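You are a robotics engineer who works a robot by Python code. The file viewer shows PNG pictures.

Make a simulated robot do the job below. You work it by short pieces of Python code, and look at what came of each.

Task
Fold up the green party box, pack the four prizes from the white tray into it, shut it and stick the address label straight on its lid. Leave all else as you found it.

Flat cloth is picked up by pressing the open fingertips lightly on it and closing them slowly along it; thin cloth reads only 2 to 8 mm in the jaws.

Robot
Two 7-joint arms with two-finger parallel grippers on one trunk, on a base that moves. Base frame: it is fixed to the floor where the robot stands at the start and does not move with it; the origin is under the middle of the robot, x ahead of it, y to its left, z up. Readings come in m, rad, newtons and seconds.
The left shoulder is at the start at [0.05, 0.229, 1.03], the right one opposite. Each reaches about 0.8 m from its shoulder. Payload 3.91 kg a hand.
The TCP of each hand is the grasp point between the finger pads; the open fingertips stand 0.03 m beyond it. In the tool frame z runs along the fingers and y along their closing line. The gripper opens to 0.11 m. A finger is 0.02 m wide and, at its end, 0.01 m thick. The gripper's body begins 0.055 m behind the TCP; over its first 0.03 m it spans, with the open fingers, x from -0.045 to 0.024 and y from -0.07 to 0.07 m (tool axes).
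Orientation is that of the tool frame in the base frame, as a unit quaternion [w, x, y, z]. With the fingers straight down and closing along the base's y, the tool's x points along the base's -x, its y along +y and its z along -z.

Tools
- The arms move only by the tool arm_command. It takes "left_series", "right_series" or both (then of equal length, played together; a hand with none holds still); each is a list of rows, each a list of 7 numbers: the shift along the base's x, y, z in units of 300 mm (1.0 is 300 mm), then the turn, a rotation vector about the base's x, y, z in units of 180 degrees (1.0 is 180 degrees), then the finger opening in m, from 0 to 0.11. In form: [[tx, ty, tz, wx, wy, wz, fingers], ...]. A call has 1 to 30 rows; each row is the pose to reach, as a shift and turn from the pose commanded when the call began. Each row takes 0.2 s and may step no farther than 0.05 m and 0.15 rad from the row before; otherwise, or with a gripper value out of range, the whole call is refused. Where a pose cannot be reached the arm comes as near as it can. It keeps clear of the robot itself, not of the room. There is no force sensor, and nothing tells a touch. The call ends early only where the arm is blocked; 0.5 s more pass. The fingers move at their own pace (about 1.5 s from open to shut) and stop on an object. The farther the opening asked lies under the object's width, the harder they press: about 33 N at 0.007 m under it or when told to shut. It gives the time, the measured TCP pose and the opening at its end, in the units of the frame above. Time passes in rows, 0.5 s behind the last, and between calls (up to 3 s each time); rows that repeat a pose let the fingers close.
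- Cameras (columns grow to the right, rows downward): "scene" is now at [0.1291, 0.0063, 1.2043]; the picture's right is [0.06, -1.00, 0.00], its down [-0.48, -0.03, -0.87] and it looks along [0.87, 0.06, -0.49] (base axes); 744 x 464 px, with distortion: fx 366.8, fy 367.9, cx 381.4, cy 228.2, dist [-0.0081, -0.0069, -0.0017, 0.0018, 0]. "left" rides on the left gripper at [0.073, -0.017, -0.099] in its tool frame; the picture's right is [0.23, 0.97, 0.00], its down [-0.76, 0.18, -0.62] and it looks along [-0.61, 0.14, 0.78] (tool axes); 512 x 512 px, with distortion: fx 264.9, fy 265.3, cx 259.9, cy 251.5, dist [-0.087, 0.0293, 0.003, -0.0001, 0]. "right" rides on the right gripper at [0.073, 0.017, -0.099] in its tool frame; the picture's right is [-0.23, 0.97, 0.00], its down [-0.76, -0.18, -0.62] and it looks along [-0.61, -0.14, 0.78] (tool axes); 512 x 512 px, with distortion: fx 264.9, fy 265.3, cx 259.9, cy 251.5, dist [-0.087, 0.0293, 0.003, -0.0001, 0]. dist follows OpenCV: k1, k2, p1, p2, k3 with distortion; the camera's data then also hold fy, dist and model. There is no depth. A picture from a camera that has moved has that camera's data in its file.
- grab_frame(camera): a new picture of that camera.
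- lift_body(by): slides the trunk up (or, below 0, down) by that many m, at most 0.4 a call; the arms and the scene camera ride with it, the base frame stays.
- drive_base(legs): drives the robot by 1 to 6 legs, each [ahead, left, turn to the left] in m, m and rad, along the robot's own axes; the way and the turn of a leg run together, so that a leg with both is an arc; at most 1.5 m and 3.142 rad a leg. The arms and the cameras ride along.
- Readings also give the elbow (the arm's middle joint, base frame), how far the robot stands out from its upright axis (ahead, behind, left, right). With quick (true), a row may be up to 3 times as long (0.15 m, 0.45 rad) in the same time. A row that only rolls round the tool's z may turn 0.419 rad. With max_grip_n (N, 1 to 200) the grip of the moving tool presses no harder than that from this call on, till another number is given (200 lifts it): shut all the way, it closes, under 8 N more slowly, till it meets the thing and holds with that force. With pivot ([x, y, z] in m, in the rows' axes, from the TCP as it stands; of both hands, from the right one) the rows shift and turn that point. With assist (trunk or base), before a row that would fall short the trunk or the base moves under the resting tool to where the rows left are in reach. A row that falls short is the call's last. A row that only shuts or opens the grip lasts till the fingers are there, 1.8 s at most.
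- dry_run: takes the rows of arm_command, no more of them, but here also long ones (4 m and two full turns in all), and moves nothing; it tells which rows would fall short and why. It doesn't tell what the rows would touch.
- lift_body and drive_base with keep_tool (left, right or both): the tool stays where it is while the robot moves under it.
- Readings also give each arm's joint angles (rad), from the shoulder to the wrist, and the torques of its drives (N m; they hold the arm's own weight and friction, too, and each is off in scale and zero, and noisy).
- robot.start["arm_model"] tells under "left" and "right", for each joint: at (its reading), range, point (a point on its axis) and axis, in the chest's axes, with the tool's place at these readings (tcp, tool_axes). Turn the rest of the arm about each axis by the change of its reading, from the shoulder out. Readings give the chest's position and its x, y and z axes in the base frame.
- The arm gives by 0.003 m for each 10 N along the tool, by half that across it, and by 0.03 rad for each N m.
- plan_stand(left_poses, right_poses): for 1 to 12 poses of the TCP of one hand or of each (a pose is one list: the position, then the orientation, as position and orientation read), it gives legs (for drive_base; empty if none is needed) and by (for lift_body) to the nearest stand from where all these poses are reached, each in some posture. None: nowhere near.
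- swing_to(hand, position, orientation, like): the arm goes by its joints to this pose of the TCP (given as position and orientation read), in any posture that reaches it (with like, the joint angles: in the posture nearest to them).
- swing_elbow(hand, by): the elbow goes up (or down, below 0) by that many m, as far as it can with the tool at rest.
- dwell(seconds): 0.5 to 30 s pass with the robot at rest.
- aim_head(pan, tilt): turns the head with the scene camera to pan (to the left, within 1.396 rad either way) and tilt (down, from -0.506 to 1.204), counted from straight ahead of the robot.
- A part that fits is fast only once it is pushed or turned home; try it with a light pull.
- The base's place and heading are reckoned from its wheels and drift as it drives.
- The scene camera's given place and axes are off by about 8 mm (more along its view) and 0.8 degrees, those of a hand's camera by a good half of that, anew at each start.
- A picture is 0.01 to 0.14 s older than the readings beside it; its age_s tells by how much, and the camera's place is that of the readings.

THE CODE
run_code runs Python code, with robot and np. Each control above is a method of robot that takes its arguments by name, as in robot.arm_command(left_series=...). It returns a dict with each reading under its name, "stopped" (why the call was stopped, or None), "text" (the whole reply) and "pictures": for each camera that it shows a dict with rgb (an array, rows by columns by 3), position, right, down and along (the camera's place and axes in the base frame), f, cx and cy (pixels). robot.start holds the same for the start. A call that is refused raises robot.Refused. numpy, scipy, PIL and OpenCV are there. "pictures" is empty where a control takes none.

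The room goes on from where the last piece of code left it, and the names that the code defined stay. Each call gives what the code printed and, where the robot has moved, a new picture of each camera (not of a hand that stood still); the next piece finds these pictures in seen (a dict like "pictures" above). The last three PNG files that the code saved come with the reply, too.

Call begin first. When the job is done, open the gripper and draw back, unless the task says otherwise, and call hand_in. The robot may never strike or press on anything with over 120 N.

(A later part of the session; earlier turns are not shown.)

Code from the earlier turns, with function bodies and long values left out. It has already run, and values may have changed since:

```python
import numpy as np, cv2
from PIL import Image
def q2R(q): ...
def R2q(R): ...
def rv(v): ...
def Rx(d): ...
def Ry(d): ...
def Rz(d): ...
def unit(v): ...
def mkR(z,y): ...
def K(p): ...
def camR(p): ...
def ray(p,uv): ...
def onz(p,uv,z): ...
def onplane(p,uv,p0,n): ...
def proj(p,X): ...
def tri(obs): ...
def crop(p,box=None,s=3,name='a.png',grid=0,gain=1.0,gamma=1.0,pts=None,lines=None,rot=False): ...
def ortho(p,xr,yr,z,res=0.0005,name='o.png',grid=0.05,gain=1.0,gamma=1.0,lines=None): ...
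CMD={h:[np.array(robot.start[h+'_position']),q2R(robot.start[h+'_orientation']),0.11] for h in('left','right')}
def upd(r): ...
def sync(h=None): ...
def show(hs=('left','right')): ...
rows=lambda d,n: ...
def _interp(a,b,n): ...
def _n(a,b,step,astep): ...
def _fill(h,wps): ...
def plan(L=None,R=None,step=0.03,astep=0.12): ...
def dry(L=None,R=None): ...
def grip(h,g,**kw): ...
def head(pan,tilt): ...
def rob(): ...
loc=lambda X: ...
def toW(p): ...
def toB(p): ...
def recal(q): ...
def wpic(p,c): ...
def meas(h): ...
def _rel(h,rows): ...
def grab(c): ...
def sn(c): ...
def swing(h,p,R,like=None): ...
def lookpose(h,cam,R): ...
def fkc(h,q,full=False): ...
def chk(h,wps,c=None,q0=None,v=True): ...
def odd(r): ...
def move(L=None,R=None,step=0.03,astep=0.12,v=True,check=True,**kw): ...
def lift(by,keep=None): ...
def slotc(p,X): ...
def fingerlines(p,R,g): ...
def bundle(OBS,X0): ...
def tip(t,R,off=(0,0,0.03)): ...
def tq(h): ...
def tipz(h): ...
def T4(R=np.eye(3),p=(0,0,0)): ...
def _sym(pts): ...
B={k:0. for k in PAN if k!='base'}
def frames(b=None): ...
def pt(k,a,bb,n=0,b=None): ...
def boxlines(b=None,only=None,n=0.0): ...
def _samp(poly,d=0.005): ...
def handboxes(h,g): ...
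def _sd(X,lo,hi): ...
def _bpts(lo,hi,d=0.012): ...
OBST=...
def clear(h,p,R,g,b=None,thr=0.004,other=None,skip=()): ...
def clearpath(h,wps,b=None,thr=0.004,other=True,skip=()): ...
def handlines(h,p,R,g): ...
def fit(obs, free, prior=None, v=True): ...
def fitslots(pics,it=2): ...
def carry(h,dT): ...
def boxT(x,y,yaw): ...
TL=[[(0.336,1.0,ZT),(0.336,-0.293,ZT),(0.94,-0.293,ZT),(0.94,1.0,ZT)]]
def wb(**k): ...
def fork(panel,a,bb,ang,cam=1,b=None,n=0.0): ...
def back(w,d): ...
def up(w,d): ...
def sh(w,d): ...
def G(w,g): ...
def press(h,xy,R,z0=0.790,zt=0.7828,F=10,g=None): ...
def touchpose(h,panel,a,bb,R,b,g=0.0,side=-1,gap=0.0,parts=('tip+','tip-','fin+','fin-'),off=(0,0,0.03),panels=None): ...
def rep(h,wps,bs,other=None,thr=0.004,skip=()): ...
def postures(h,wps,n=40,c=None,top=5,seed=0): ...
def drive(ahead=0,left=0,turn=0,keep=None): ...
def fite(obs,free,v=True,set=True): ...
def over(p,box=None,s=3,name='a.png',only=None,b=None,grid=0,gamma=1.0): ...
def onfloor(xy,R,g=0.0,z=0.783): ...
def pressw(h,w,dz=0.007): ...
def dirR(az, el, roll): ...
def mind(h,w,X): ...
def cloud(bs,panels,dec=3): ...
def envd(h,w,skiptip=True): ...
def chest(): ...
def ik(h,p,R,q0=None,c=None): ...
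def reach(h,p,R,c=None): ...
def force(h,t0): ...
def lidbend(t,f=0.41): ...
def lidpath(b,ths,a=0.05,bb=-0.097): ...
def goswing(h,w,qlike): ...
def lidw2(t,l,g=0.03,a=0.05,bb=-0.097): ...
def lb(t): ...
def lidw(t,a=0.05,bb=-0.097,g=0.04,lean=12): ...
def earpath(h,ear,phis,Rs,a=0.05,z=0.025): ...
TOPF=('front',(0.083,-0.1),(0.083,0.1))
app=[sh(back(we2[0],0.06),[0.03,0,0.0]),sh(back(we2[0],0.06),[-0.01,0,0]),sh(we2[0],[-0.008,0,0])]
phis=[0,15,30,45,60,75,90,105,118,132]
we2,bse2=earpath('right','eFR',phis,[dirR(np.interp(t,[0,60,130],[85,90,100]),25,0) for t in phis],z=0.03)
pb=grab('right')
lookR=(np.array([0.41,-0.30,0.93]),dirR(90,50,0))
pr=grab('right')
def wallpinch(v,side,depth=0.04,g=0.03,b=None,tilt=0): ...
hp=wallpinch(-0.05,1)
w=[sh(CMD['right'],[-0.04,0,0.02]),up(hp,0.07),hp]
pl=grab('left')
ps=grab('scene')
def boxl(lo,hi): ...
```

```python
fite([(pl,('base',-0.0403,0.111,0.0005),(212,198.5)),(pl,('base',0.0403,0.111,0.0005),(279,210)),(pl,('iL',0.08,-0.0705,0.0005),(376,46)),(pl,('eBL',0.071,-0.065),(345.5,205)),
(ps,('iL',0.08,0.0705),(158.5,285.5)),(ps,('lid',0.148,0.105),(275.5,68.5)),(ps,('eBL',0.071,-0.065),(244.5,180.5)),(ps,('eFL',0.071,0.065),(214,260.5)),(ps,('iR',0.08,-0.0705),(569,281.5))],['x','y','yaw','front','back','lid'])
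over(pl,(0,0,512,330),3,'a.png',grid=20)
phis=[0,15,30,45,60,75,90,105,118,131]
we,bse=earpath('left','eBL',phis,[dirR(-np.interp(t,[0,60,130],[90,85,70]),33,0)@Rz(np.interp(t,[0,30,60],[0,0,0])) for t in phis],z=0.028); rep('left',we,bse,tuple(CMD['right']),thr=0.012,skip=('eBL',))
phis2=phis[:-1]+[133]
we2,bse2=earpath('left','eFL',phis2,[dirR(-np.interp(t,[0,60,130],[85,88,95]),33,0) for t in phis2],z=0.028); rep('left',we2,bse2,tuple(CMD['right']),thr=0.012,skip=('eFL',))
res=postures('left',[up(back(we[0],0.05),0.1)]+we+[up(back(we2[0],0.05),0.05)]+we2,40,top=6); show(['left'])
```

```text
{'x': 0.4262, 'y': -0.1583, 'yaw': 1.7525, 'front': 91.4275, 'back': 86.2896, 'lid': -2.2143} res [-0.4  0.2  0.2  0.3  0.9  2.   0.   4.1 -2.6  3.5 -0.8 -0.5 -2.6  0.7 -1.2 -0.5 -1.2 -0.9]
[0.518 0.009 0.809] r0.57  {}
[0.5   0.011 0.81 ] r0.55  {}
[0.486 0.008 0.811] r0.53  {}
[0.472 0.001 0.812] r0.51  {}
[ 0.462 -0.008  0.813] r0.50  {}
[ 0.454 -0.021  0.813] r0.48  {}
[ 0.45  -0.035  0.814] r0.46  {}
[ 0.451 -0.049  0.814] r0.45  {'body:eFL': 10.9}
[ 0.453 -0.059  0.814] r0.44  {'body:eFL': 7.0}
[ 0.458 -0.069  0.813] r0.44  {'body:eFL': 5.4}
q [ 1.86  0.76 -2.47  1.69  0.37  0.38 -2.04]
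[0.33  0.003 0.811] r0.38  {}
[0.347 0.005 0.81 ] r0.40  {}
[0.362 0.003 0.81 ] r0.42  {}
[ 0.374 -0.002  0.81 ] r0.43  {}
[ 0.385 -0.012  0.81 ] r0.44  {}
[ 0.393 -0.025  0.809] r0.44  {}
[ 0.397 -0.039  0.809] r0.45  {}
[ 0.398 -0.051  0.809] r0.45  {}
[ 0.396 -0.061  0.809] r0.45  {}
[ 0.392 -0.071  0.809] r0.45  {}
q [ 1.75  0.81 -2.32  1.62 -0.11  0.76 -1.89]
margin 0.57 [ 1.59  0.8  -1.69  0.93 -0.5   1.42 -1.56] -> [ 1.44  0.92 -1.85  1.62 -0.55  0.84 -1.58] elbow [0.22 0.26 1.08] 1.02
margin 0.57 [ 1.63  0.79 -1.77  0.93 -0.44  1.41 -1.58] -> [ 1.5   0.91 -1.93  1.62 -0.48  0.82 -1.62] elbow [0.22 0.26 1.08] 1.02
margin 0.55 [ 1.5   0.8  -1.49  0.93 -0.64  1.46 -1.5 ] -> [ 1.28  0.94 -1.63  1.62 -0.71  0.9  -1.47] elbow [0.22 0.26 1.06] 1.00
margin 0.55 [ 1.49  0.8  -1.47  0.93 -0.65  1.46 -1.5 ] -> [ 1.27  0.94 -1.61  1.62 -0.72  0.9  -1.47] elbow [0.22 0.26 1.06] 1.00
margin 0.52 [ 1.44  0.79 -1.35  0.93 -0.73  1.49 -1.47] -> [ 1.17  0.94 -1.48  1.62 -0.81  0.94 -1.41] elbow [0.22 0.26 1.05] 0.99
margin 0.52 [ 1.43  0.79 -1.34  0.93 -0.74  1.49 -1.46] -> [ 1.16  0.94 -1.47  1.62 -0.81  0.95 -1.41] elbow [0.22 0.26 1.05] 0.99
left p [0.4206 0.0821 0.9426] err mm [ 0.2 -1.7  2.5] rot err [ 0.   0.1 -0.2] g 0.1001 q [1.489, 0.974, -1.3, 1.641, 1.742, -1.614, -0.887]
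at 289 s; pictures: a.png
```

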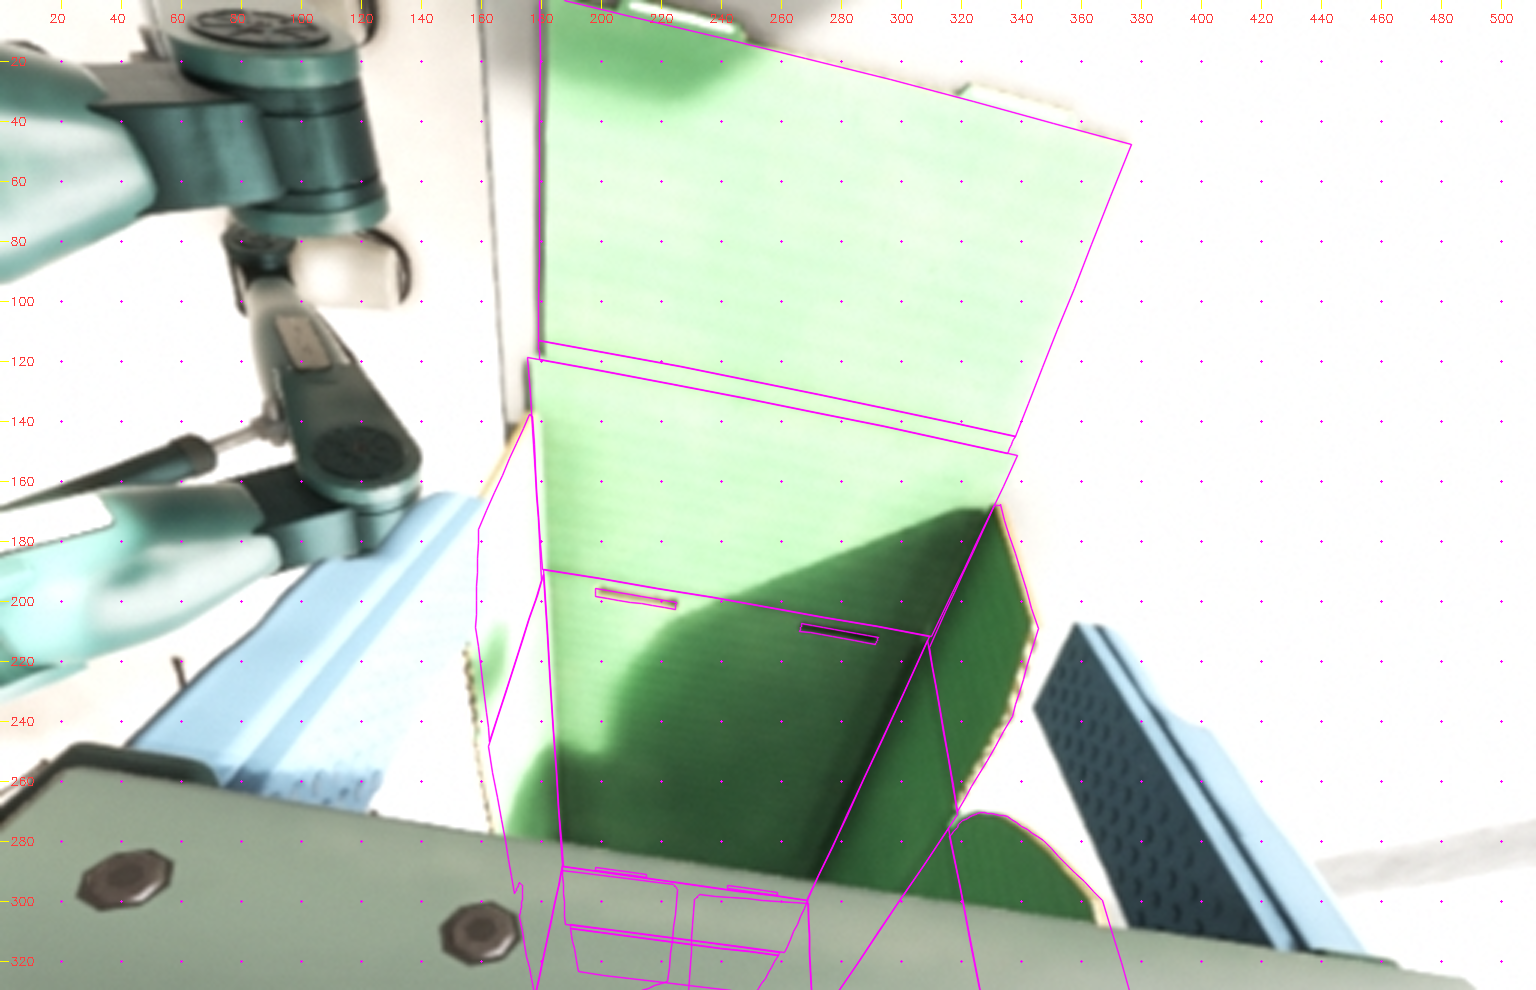

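```python
B.update(front=88,y=-0.1592)
we,bse=earpath('left','eBL',phis,[dirR(-np.interp(t,[0,60,130],[90,85,73]),33,0) for t in phis],z=0.028)
move(L=[(np.array([0.38,0.20,1.03]),None,0.0)])
goswing('left',(np.array([0.40,0.18,1.03]),dirR(-90,45,0)),[1.6,1.1,-1.6,1.6,-0.7,1.2,-1.3])
app=[up(sh(back(we[0],0.04),[0.0,0,0]),0.07),sh(back(we[0],0.03),[0.012,0,0]),sh(we[0],[0.008,0,0])]
clearpath('left',app,thr=0.006); dry(L=app+we)
```

```text
left p [0.3783 0.2003 1.0298] err mm [-1.7  0.3 -0.2] rot err [-0.1 -0.2 -0.1] g 0.0 q [1.607, 1.201, -1.185, 1.569, 1.84, -1.88, -1.103]
ik [ 1.78  1.23 -1.57  1.36 -0.77  1.62 -1.33] 0.0
left p [0.4004 0.1789 1.03  ] err mm [ 0.4 -1.1  0. ] rot err [ 0.3 -0.1  0.2] g 0.0 q [1.7, 1.232, -1.475, 1.37, -0.799, 1.627, -1.311]
left clear: {}
every row is in reach
at 296 s; pictures: scene, left
```

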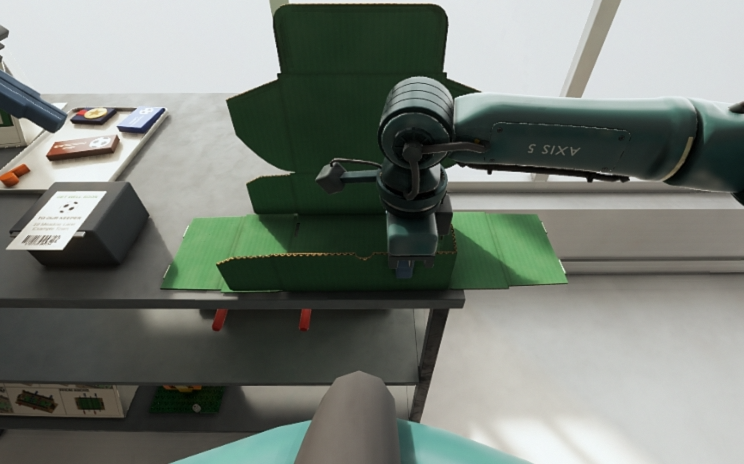

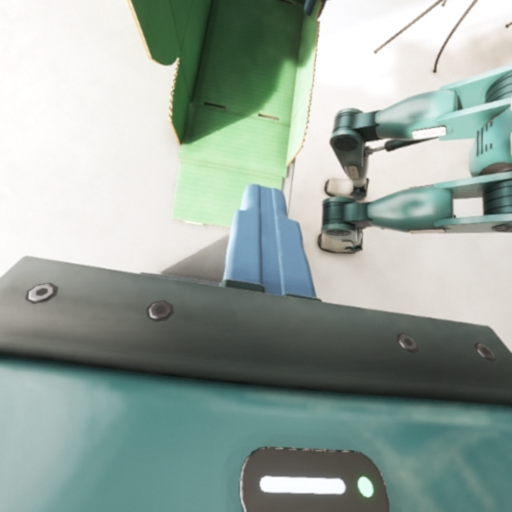

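```python
move(L=app,step=0.02); move(L=we,step=0.007)
pb=grab('left'); a=over(pb,(0,0,512,330),1.6,None,b=bse[-1],gamma=0.8)
move(L=we[-2:4:-1]+[sh(back(we[5],0.03),[-0.02,0,0.02])],step=0.008); B['eBL']=90
we2,bse2=earpath('left','eFL',phis2,[dirR(-np.interp(t,[0,60,130],[85,88,95]),33,0) for t in phis2],z=0.028)
app=[sh(back(we2[0],0.055),[0.03,0,0.0]),sh(back(we2[0],0.055),[-0.01,0,0]),sh(we2[0],[-0.008,0,0])]
if not clearpath('left',app):
    move(L=app,step=0.02); move(L=we2,step=0.007)
    pb=grab('left'); b=over(pb,(0,0,512,330),1.6,None,b=bse2[-1],gamma=0.8); Image.fromarray(np.hstack([a,b])).save('a.png')
    move(L=we2[-2:4:-1]+[sh(back(we2[5],0.03),[0.0,0,0.03])],step=0.008); B['eFL']=90
    lookL=(np.array([0.41,0.01,0.93]),dirR(-90,50,0),0.06); print(clear('left',*lookL,thr=0.02,other=tuple(CMD['right']))); move(L=[lookL])
    pl=grab('left'); over(pl,(0,0,512,330),3,'c.png',grid=20,gamma=0.8)
```

```text
left p [0.5252 0.0327 0.8247] err mm [-0.3 -0.6 -0.9] rot err [0.1 0.1 0.1] g 0.0 q [1.285, 0.648, -1.518, 0.803, -0.621, 1.306, -1.689]
left p [ 0.4507 -0.0446  0.8295] err mm [ 0.7  0.6 -0.1] rot err [-0.1 -0.2 -0.2] g 0.0 q [1.29, 0.935, -1.634, 1.641, -0.848, 0.571, -1.147]
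left p [0.428  0.0286 0.866 ] err mm [ 0.5  0.5 -0.1] rot err [-0.1 -0.2  0.3] g 0.0 q [1.288, 1.091, -1.527, 1.597, -0.71, 0.911, -1.375]
left clear: {}
left p [0.3182 0.0259 0.8256] err mm [ 1.6 -1.5 -0.6] rot err [ 0.1 -0.   0.2] g 0.0 q [1.152, 1.323, -1.593, 1.946, -0.737, 0.745, -1.477]
left p [ 0.3915 -0.0464  0.83  ] err mm [-0.9  0.9  1.7] rot err [ 0.  -0.2  0.1] g 0.0 q [1.267, 0.944, -1.599, 1.637, -0.737, 0.899, -1.445]
left p [0.3916 0.0269 0.8747] err mm [ 0.6  2.1 -0.1] rot err [ 0.2 -0.3 -0.3] g 0.0 q [1.306, 1.136, -1.539, 1.672, -0.698, 0.998, -1.433]
{}
left p [0.4125 0.0113 0.9288] err mm [ 2.5  1.3 -1.2] rot err [-0.   0.   0.1] g 0.0607 q [1.576, 1.03, -1.587, 1.702, -0.99, 1.145, -1.023]
at 322 s; pictures: scene, left, a.png, c.png
```

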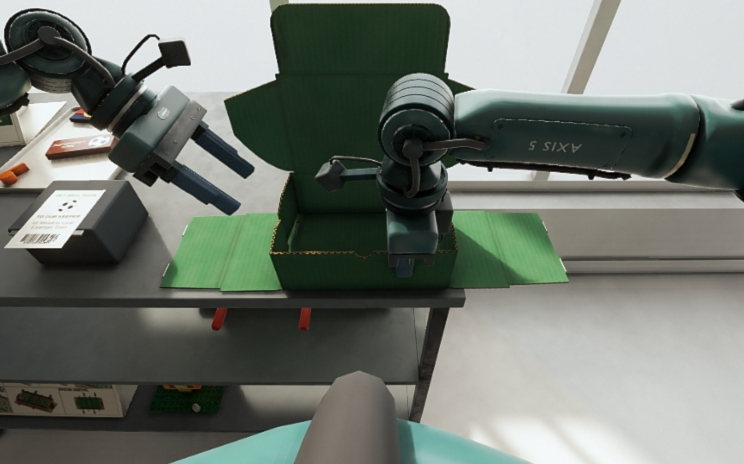

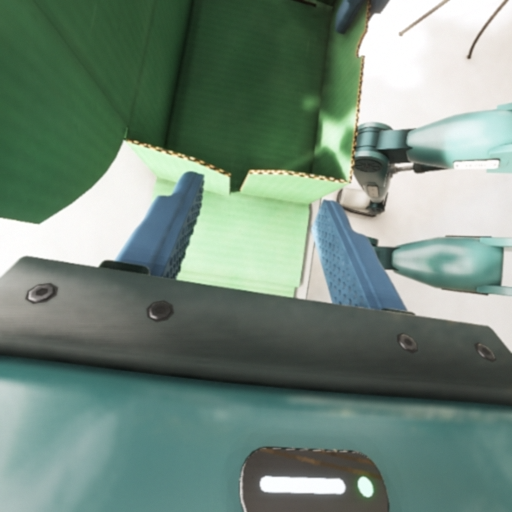

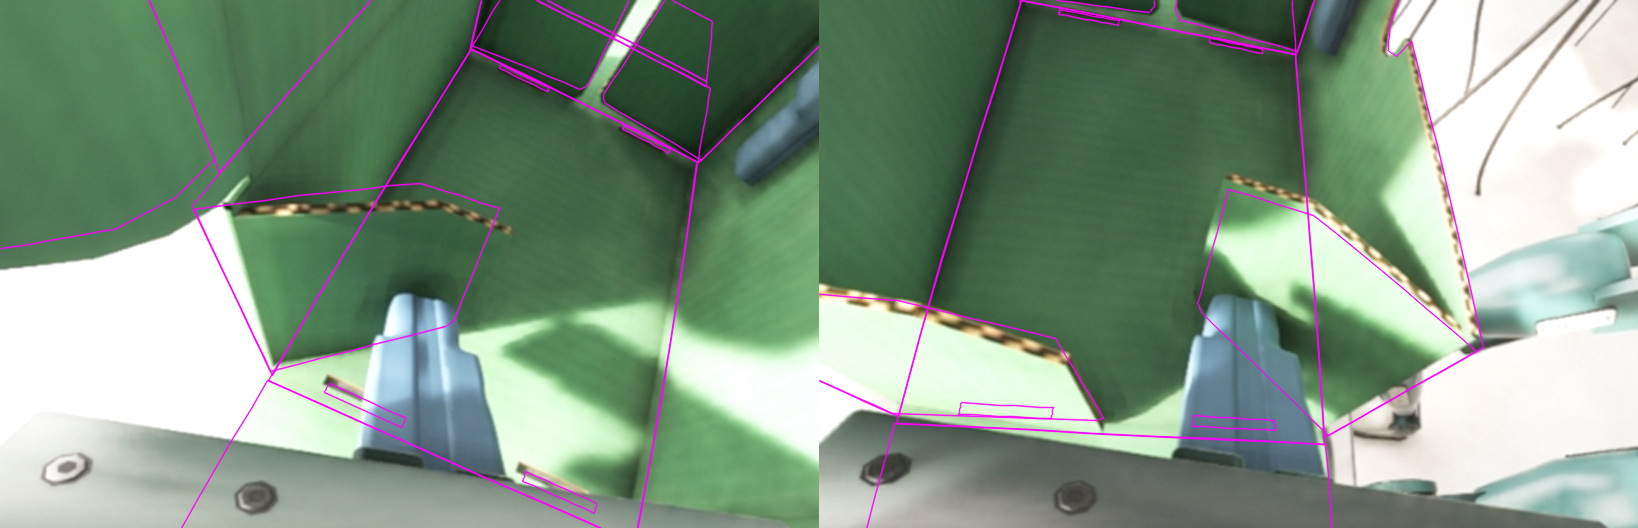

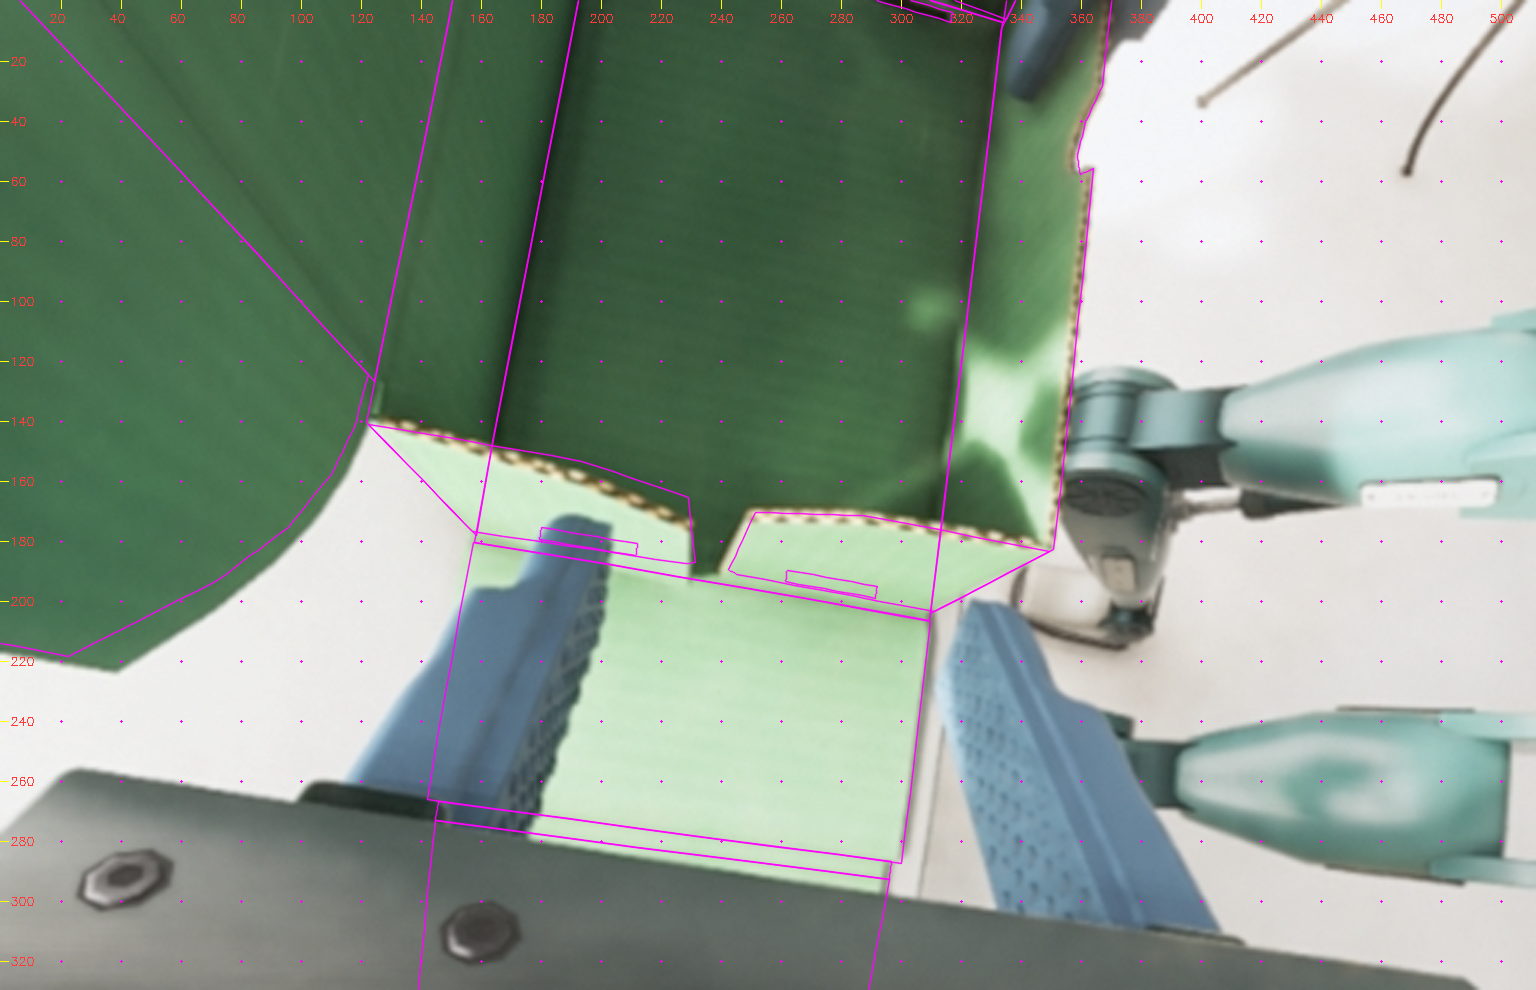

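```python
fite([(pl,TOPF,(356,120)),(pl,('front',0.083,-0.012),(364,56.5)),(pl,('eFL',0.071,0.065),(250,171.5)),(pl,('eFL',0.0,0.081),(348,182)),(pl,('eBL',0.071,-0.065),(229.5,175)),(pl,('eBL',0.0,-0.081),(124,140)),(pl,('wL',0.072,-0.063),(39,223))],['x','y','back','lid','eBL','eFL'])
ph=[75,90,105,118,128,136]
we,bse=earpath('left','eBL',ph,[dirR(-np.interp(t,[0,60,130],[90,88,80]),33,0) for t in ph],z=0.028); rep('left',we,bse,tuple(CMD['right']),thr=0.008,skip=('eBL',))
app=[G(sh(back(we[0],0.03),[-0.02,0,0.03]),0.0),back(we[0],0.01)]; clearpath('left',app)
move(L=[(CMD['left'][0]+[0,0.02,-0.02],None,0.0)]); move(L=app,step=0.02); move(L=we,step=0.007)
move(L=we[-2::-1]+[sh(back(we[0],0.03),[-0.02,0,0.03]),lookL],step=0.01); B['eBL']=90
pl=grab('left'); over(pl,(80,80,400,260),4.5,'c.png',grid=20,gamma=0.8)
```

```text
{'x': 0.427, 'y': -0.1588, 'back': 87.8974, 'lid': 1.2786, 'eBL': 85.02, 'eFL': 89.3797} res [-0.4 -1.  -0.6  0.1  0.   0.4  1.5 -0.6 -0.2  0.3  1.7  0.2 -1.5]
[ 0.454 -0.022  0.812] r0.49  {'cam:wL': 7.3}
[ 0.45  -0.036  0.812] r0.48  {}
[ 0.45  -0.049  0.812] r0.47  {}
[ 0.453 -0.059  0.812] r0.47  {}
[ 0.455 -0.066  0.812] r0.47  {}
[ 0.458 -0.071  0.812] r0.47  {'body:wL': 5.6}
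q [ 1.25  0.88 -1.57  1.53 -0.79  0.73 -1.28]
left clear: {}
left p [0.4094 0.0312 0.9104] err mm [-0.6  1.2  0.4] rot err [-0.2  0.   0.1] g 0.0 q [1.531, 1.066, -1.588, 1.684, -0.984, 1.145, -1.1]
left p [0.4526 0.0122 0.8334] err mm [ 0.8  0.8 -0.6] rot err [-0.1  0.3 -0.2] g 0.0 q [1.246, 0.932, -1.531, 1.393, -0.684, 0.988, -1.491]
left p [ 0.4533 -0.0451  0.8296] err mm [-0.8  1.4  1.2] rot err [-0.2  0.2  0.2] g 0.0 q [1.253, 0.885, -1.574, 1.531, -0.78, 0.726, -1.286]
left p [0.4114 0.01   0.9291] err mm [ 1.4 -0.  -0.9] rot err [ 0.1  0.  -0.2] g 0.0597 q [1.595, 1.026, -1.6, 1.702, -0.979, 1.145, -1.023]
at 332 s; pictures: scene, c.png
```

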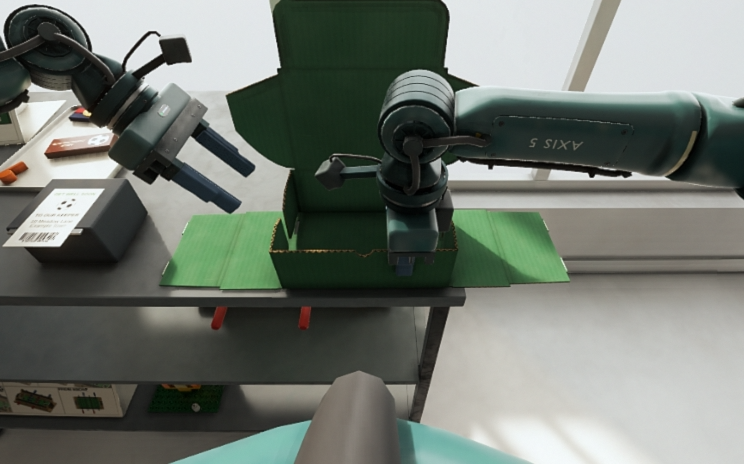

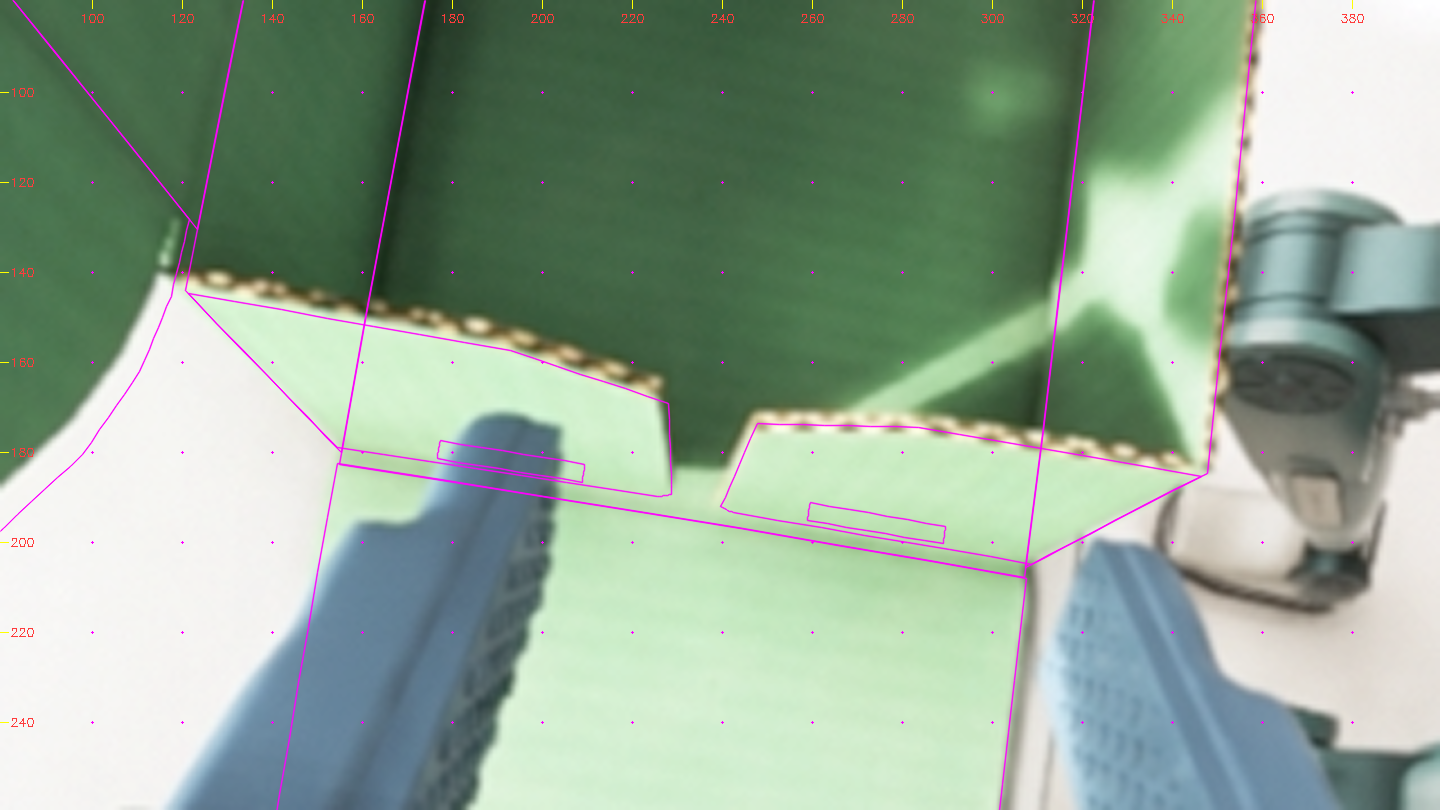

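```python
B.update(back=85.5,lid=-1,eBL=90.5,eFL=89.5,y=-0.160)
move(L=[(np.array([0.36,0.10,0.97]),None,0.0)])
grip('right',0.0,max_grip_n=60)
move(R=[carry('right',boxT(0.389,-0.160,0.5))],step=0.008); B.update(x=0.389,y=-0.160,yaw=0.5)
ps=grab('scene'); crop(ps,(140,100,660,340),3,'a.png',lines=boxlines()+TL,grid=20)
ths=[0,10,20,35,50,65,80,90]; bs=[wb(sL=t) for t in ths]
ws=[touchpose('left','sL',0.06,np.interp(t,[0,20,50],[0.066,0.06,0.05]),dirR(np.interp(t,[0,20,90],[-15,-20,-50]),45,0),b,panels=['sL','tL','iL']) for t,b in zip(ths,bs)]
print(pt('sL',0.06,0.066)); rep('left',ws,bs,tuple(CMD['right']),thr=0.008)
res=postures('left',[sh(ws[0],[-0.01,0,0.1])]+ws,40,top=6); show(['left'])
```

```text
left p [0.3585 0.1005 0.9714] err mm [-1.5  0.5  1.4] rot err [-0.1 -0.2  0.2] g 0.0 q [1.658, 1.312, -1.548, 1.794, -0.906, 1.34, -1.124]
right p [ 0.3488 -0.2134  0.8556] err mm [-0.4  0.2  0.2] rot err [ 0.2 -0.1 -0.3] g 0.0023 q [1.491, 0.387, -1.581, 1.817, -1.698, 1.539, -0.169]
right p [ 0.3105 -0.2119  0.8561] err mm [0.5 0.  0.7] rot err [ 0.1 -0.1 -0. ] g 0.0023 q [1.484, 0.4, -1.585, 1.957, -1.71, 1.553, -0.023]
[0.3215 0.0164 0.7825]
[0.321 0.016 0.748] r0.26 IK5 {'fin+:sL': 3.2, 'fin-:sL': 0.0, 'fin-:tL': 3.6}
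[0.324 0.021 0.759] r0.25  {'fin+:sL': 1.3, 'fin-:sL': 0.0, 'fin-:tL': 2.1, 'fin-:iL': 2.5, 'tip-:table': 5.8}
[0.327 0.024 0.772] r0.25  {'tip+:sL': 7.9, 'fin+:sL': 0.0, 'fin-:sL': 0.1, 'fin+:tL': 4.7, 'fin-:tL': 2.4, 'fin-:iL': 2.4, 'tip+:table': 6.0, 'tip-:table': 2.5}
[0.332 0.024 0.79 ] r0.25  {'fin+:sL': 0.0, 'fin+:tL': 3.3, 'fin-:tL': 5.6, 'body:iL': 0.5, 'fin+:iL': 4.2, 'fin-:iL': 5.0}
[0.337 0.015 0.812] r0.25  {'tip+:sL': 7.4, 'fin+:sL': 0.3, 'fin+:tL': 0.0, 'body:iL': 4.3, 'fin+:iL': 1.1, 'fin-:iL': 7.9}
[ 0.338 -0.002  0.829] r0.25  {'tip+:sL': 3.0, 'fin+:sL': 0.0, 'tip+:tL': 5.9, 'fin+:tL': 0.4, 'fin+:iL': 1.2}
[ 0.338 -0.019  0.839] r0.26  {'tip+:sL': 0.0, 'fin+:sL': 3.5, 'tip-:sL': 7.2, 'tip+:tL': 7.8, 'fin+:tL': 3.4, 'fin+:iL': 5.8}
[ 0.338 -0.032  0.842] r0.27  {'tip+:eFL': 1.4, 'tip-:eFL': 7.3, 'tip+:sL': 0.1, 'fin+:sL': 5.6, 'tip-:sL': 5.2, 'tip+:tL': 8.0, 'fin+:tL': 5.6, 'fin+:iL': 7.4}
q [ 0.11  0.57 -0.1   2.37 -2.18  1.49 -0.2 ]
left p [0.3584 0.1003 0.9714] err mm [-1.6  0.3  1.4] rot err [-0.  -0.1  0.1] g 0.0 q [1.658, 1.311, -1.548, 1.792, -0.906, 1.342, -1.124]
at 335 s; pictures: scene, right, left, a.png
```

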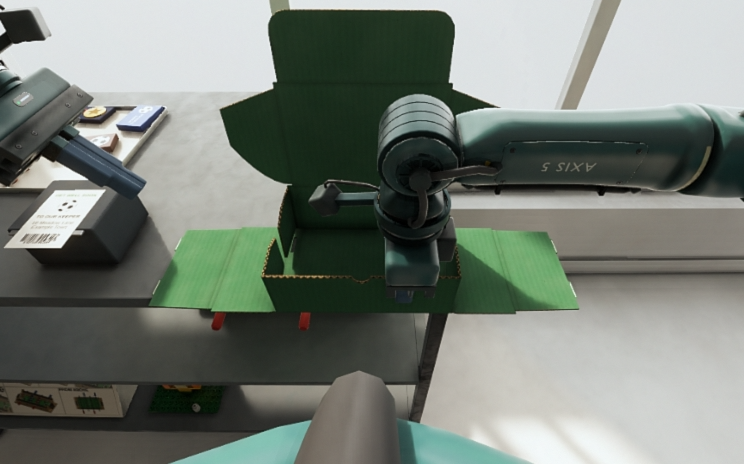

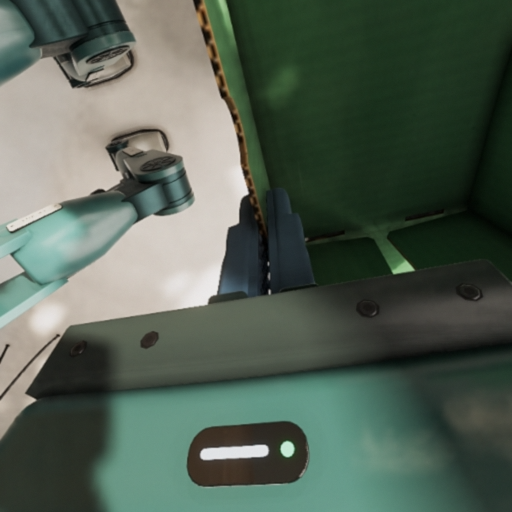

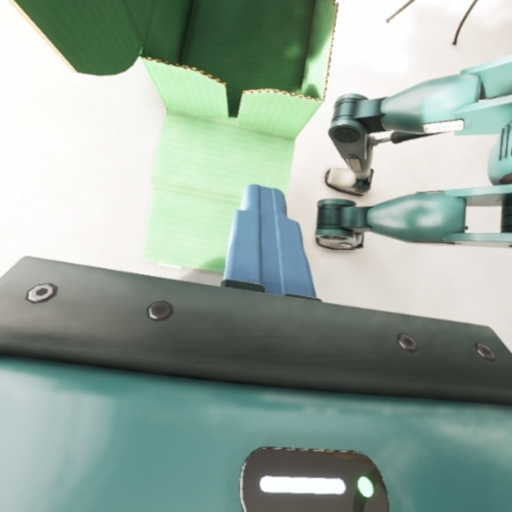

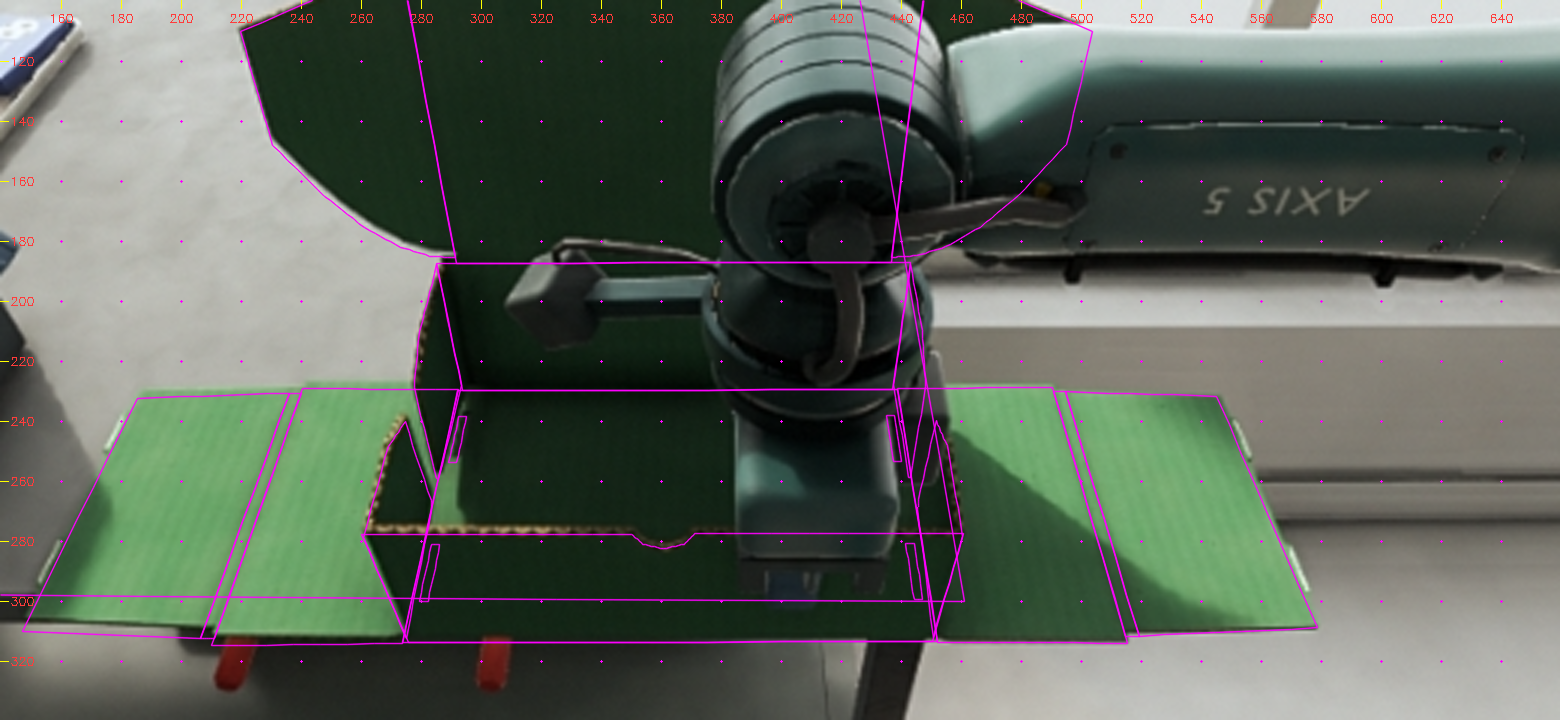

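```python
B.update(x=0.391,yaw=0.3)
ths=[0,10,20,35,50,65,80,90]; bs=[wb(sL=t) for t in ths]
ws=[touchpose('left','sL',0.058,np.interp(t,[0,20,50,90],[0.072,0.062,0.045,0.04]),dirR(np.interp(t,[0,20,90],[-15,-25,-70]),np.interp(t,[0,20,60],[57,55,45]),0),b,panels=['sL','tL','iL']) for t,b in zip(ths,bs)]
rep('left',ws,bs,tuple(CMD['right']),thr=0.006)
app=[sh(ws[0],[-0.01,0,0.1]),sh(ws[0],[-0.035,0,0.04]),sh(ws[0],[-0.015,0,0.0])]
res=postures('left',app+ws,40,top=6); clearpath('left',app); dry(L=app+ws)
```

```text
[0.318 0.015 0.743] r0.26  {'fin+:sL': 3.7, 'fin-:sL': 0.1}
[0.323 0.021 0.75 ] r0.27  {'fin+:sL': 2.7, 'fin-:sL': 0.1, 'fin-:tL': 2.3, 'fin-:iL': 3.0, 'tip-:table': 5.7}
[0.328 0.026 0.763] r0.27  {'fin+:sL': 0.3, 'fin-:sL': 0.0, 'fin+:tL': 3.6, 'fin-:tL': 1.8, 'body:iL': -1.8, 'fin-:iL': 0.9, 'tip+:table': 4.5, 'tip-:table': 0.3}
[0.337 0.026 0.785] r0.27  {'fin+:sL': 0.1, 'fin+:tL': 2.3, 'body:iL': -10.9, 'fin+:iL': 2.3, 'fin-:iL': 2.5, 'tip-:table': 4.2}
[0.345 0.013 0.811] r0.28  {'fin+:sL': 1.6, 'fin+:tL': 0.8, 'body:iL': -4.9, 'fin+:iL': 0.1}
[ 0.347 -0.005  0.829] r0.29  {'tip+:sL': 0.0, 'fin+:sL': 1.1, 'tip-:sL': 5.6, 'tip+:tL': 6.0, 'fin+:tL': 1.5, 'fin+:iL': 3.0}
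[ 0.349 -0.021  0.837] r0.31  {'tip+:sL': 0.0, 'tip-:sL': 3.6}
[ 0.35  -0.032  0.84 ] r0.33  {'tip+:eFL': 2.5, 'tip-:eFL': 5.6, 'tip+:sL': 0.1, 'tip-:sL': 3.4}
q [ 1.59  1.23 -1.88  2.14 -1.35  0.59 -0.53]
left clear: {}
left hand would fall short: row 1, 2 (row 1: joint 4 at its end (1 is at the shoulder); short by 0.022 m and 0.175 rad; another posture of the arm reaches the last pose; with assist the robot looks for a place from which the rows are in reach)
at 335 s; pictures: scene
```

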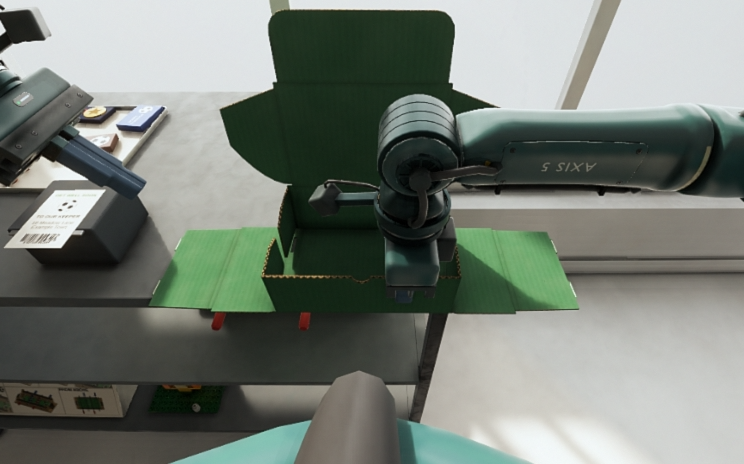

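```python
drive(-0.06,0,0,keep='both'); show()
ws=[touchpose('left','sL',0.058,np.interp(t,[0,20,50,90],[0.070,0.066,0.055,0.045]),dirR(np.interp(t,[0,35,90],[-5,-10,-55]),np.interp(t,[0,20,60],[50,48,42]),0),b,panels=['sL','tL','iL']) for t,b in zip(ths,bs)]
rep('left',ws,bs,tuple(CMD['right']),thr=0.006)
app=[sh(ws[0],[-0.0,0,0.075]),sh(ws[0],[-0.035,0,0.04]),sh(ws[0],[-0.015,0,0.0])]
res=postures('left',app+ws,40,top=3); clearpath('left',app); dry(L=app+ws)
```

```text
chest [-0.1256 -0.1786  1.0771] heading -0.008000000000000007
left p [0.3593 0.0992 0.9718] err mm [-0.7 -0.8  1.8] rot err [-0.1 -0.1 -0. ] g 0.0 q [1.632, 1.133, -1.531, 1.534, -0.906, 1.388, -1.192]
right p [ 0.3102 -0.212   0.8542] err mm [ 0.2 -0.1 -1.2] rot err [ 0.2  0.  -0.1] g 0.0023 q [1.489, 0.367, -1.573, 1.731, -1.695, 1.541, -0.216]
[0.32  0.015 0.752] r0.30  {'fin+:sL': 1.4, 'fin-:sL': 0.1}
[0.322 0.019 0.763] r0.29  {'tip+:sL': 4.6, 'fin+:sL': 0.0, 'fin-:sL': 0.3, 'fin-:tL': 3.9}
[0.324 0.022 0.772] r0.29  {'fin+:sL': 0.0, 'fin-:sL': 2.0, 'fin-:tL': 6.0}
[0.33  0.024 0.787] r0.29  {'fin+:sL': 0.0, 'fin-:sL': 5.4}
[0.335 0.016 0.809] r0.29  {'fin+:sL': 0.0, 'fin+:tL': 3.7}
[ 0.339 -0.002  0.827] r0.30  {'tip+:sL': 3.2, 'fin+:sL': 0.0, 'fin+:tL': 0.9, 'fin+:iL': 2.7}
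[ 0.343 -0.02   0.837] r0.32  {'tip+:sL': 0.0, 'fin+:sL': 3.6, 'tip-:sL': 5.4, 'fin+:tL': 3.8}
[ 0.345 -0.032  0.84 ] r0.34  {'tip+:eFL': 1.6, 'tip+:sL': 0.0, 'tip-:sL': 4.8}
q [ 1.63  1.15 -1.95  2.09 -1.71  0.44 -0.01]
margin 0.08 [ 0.1  -0.29  0.04  2.37 -0.17 -1.76  2.85] -> [ 0.29 -0.    0.19  2.09  0.73 -1.86  2.4 ] elbow [-0.03 -0.04  0.78] 0.77
margin 0.04 [ 1.51  1.05 -1.84  2.37 -2.54  1.22  1.47] -> [ 1.92  1.07 -2.31  2.09 -1.68  0.28  0.05] elbow [0.09 0.31 1.06] 1.03
margin 0.04 [ 1.29  1.07 -1.6   2.37 -2.55  1.28  1.37] -> [ 1.57  1.16 -1.88  2.09 -1.72  0.46 -0.01] elbow [0.08 0.31 1.03] 1.00
left clear: {}
every row is in reach
at 337 s; pictures: scene
```

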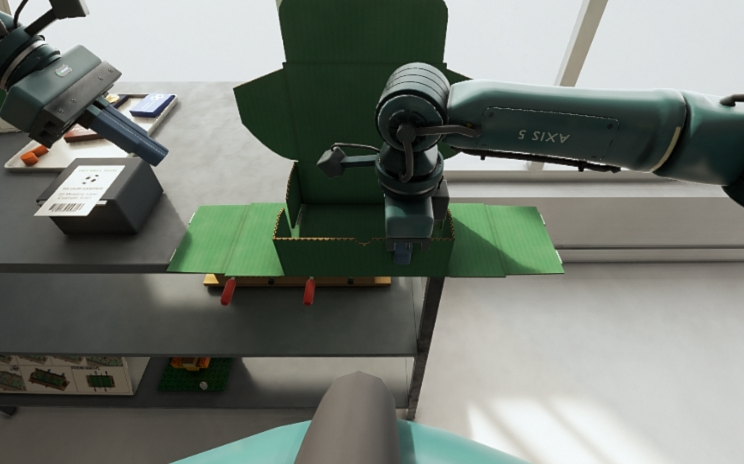

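```python
move(L=app,step=0.02); move(L=ws[:4],step=0.007)
pa=grab('scene'); a=over(pa,(120,100,420,330),2.6,None,b=bs[3])
move(L=ws[4:7],step=0.007)
pa=grab('scene'); b=over(pa,(120,100,420,330),2.6,None,b=bs[6]); Image.fromarray(np.hstack([a,b])).save('a.png')
pl=grab('left'); over(pl,(0,0,512,330),3,'c.png',grid=20,b=bs[6])
```

```text
left p [0.2844 0.0145 0.7739] err mm [-1.5 -1.8 -0.6] rot err [ 0. -0. -0.] g 0.0 q [1.243, 1.025, -1.838, 2.314, -2.813, 1.194, 1.545]
left p [0.3075 0.0262 0.8104] err mm [-1.5 -1.7  1.7] rot err [ 0.1  0.2 -0. ] g 0.0 q [1.307, 1.121, -1.792, 2.32, -2.765, 1.065, 1.4]
left p [ 0.3257 -0.0069  0.8593] err mm [-1.8 -2.8  1.9] rot err [ 0.2  0.1 -0.1] g 0.0 q [1.592, 1.19, -1.918, 2.173, -2.058, 0.494, 0.4]
at 346 s; pictures: scene, left, a.png, c.png
```

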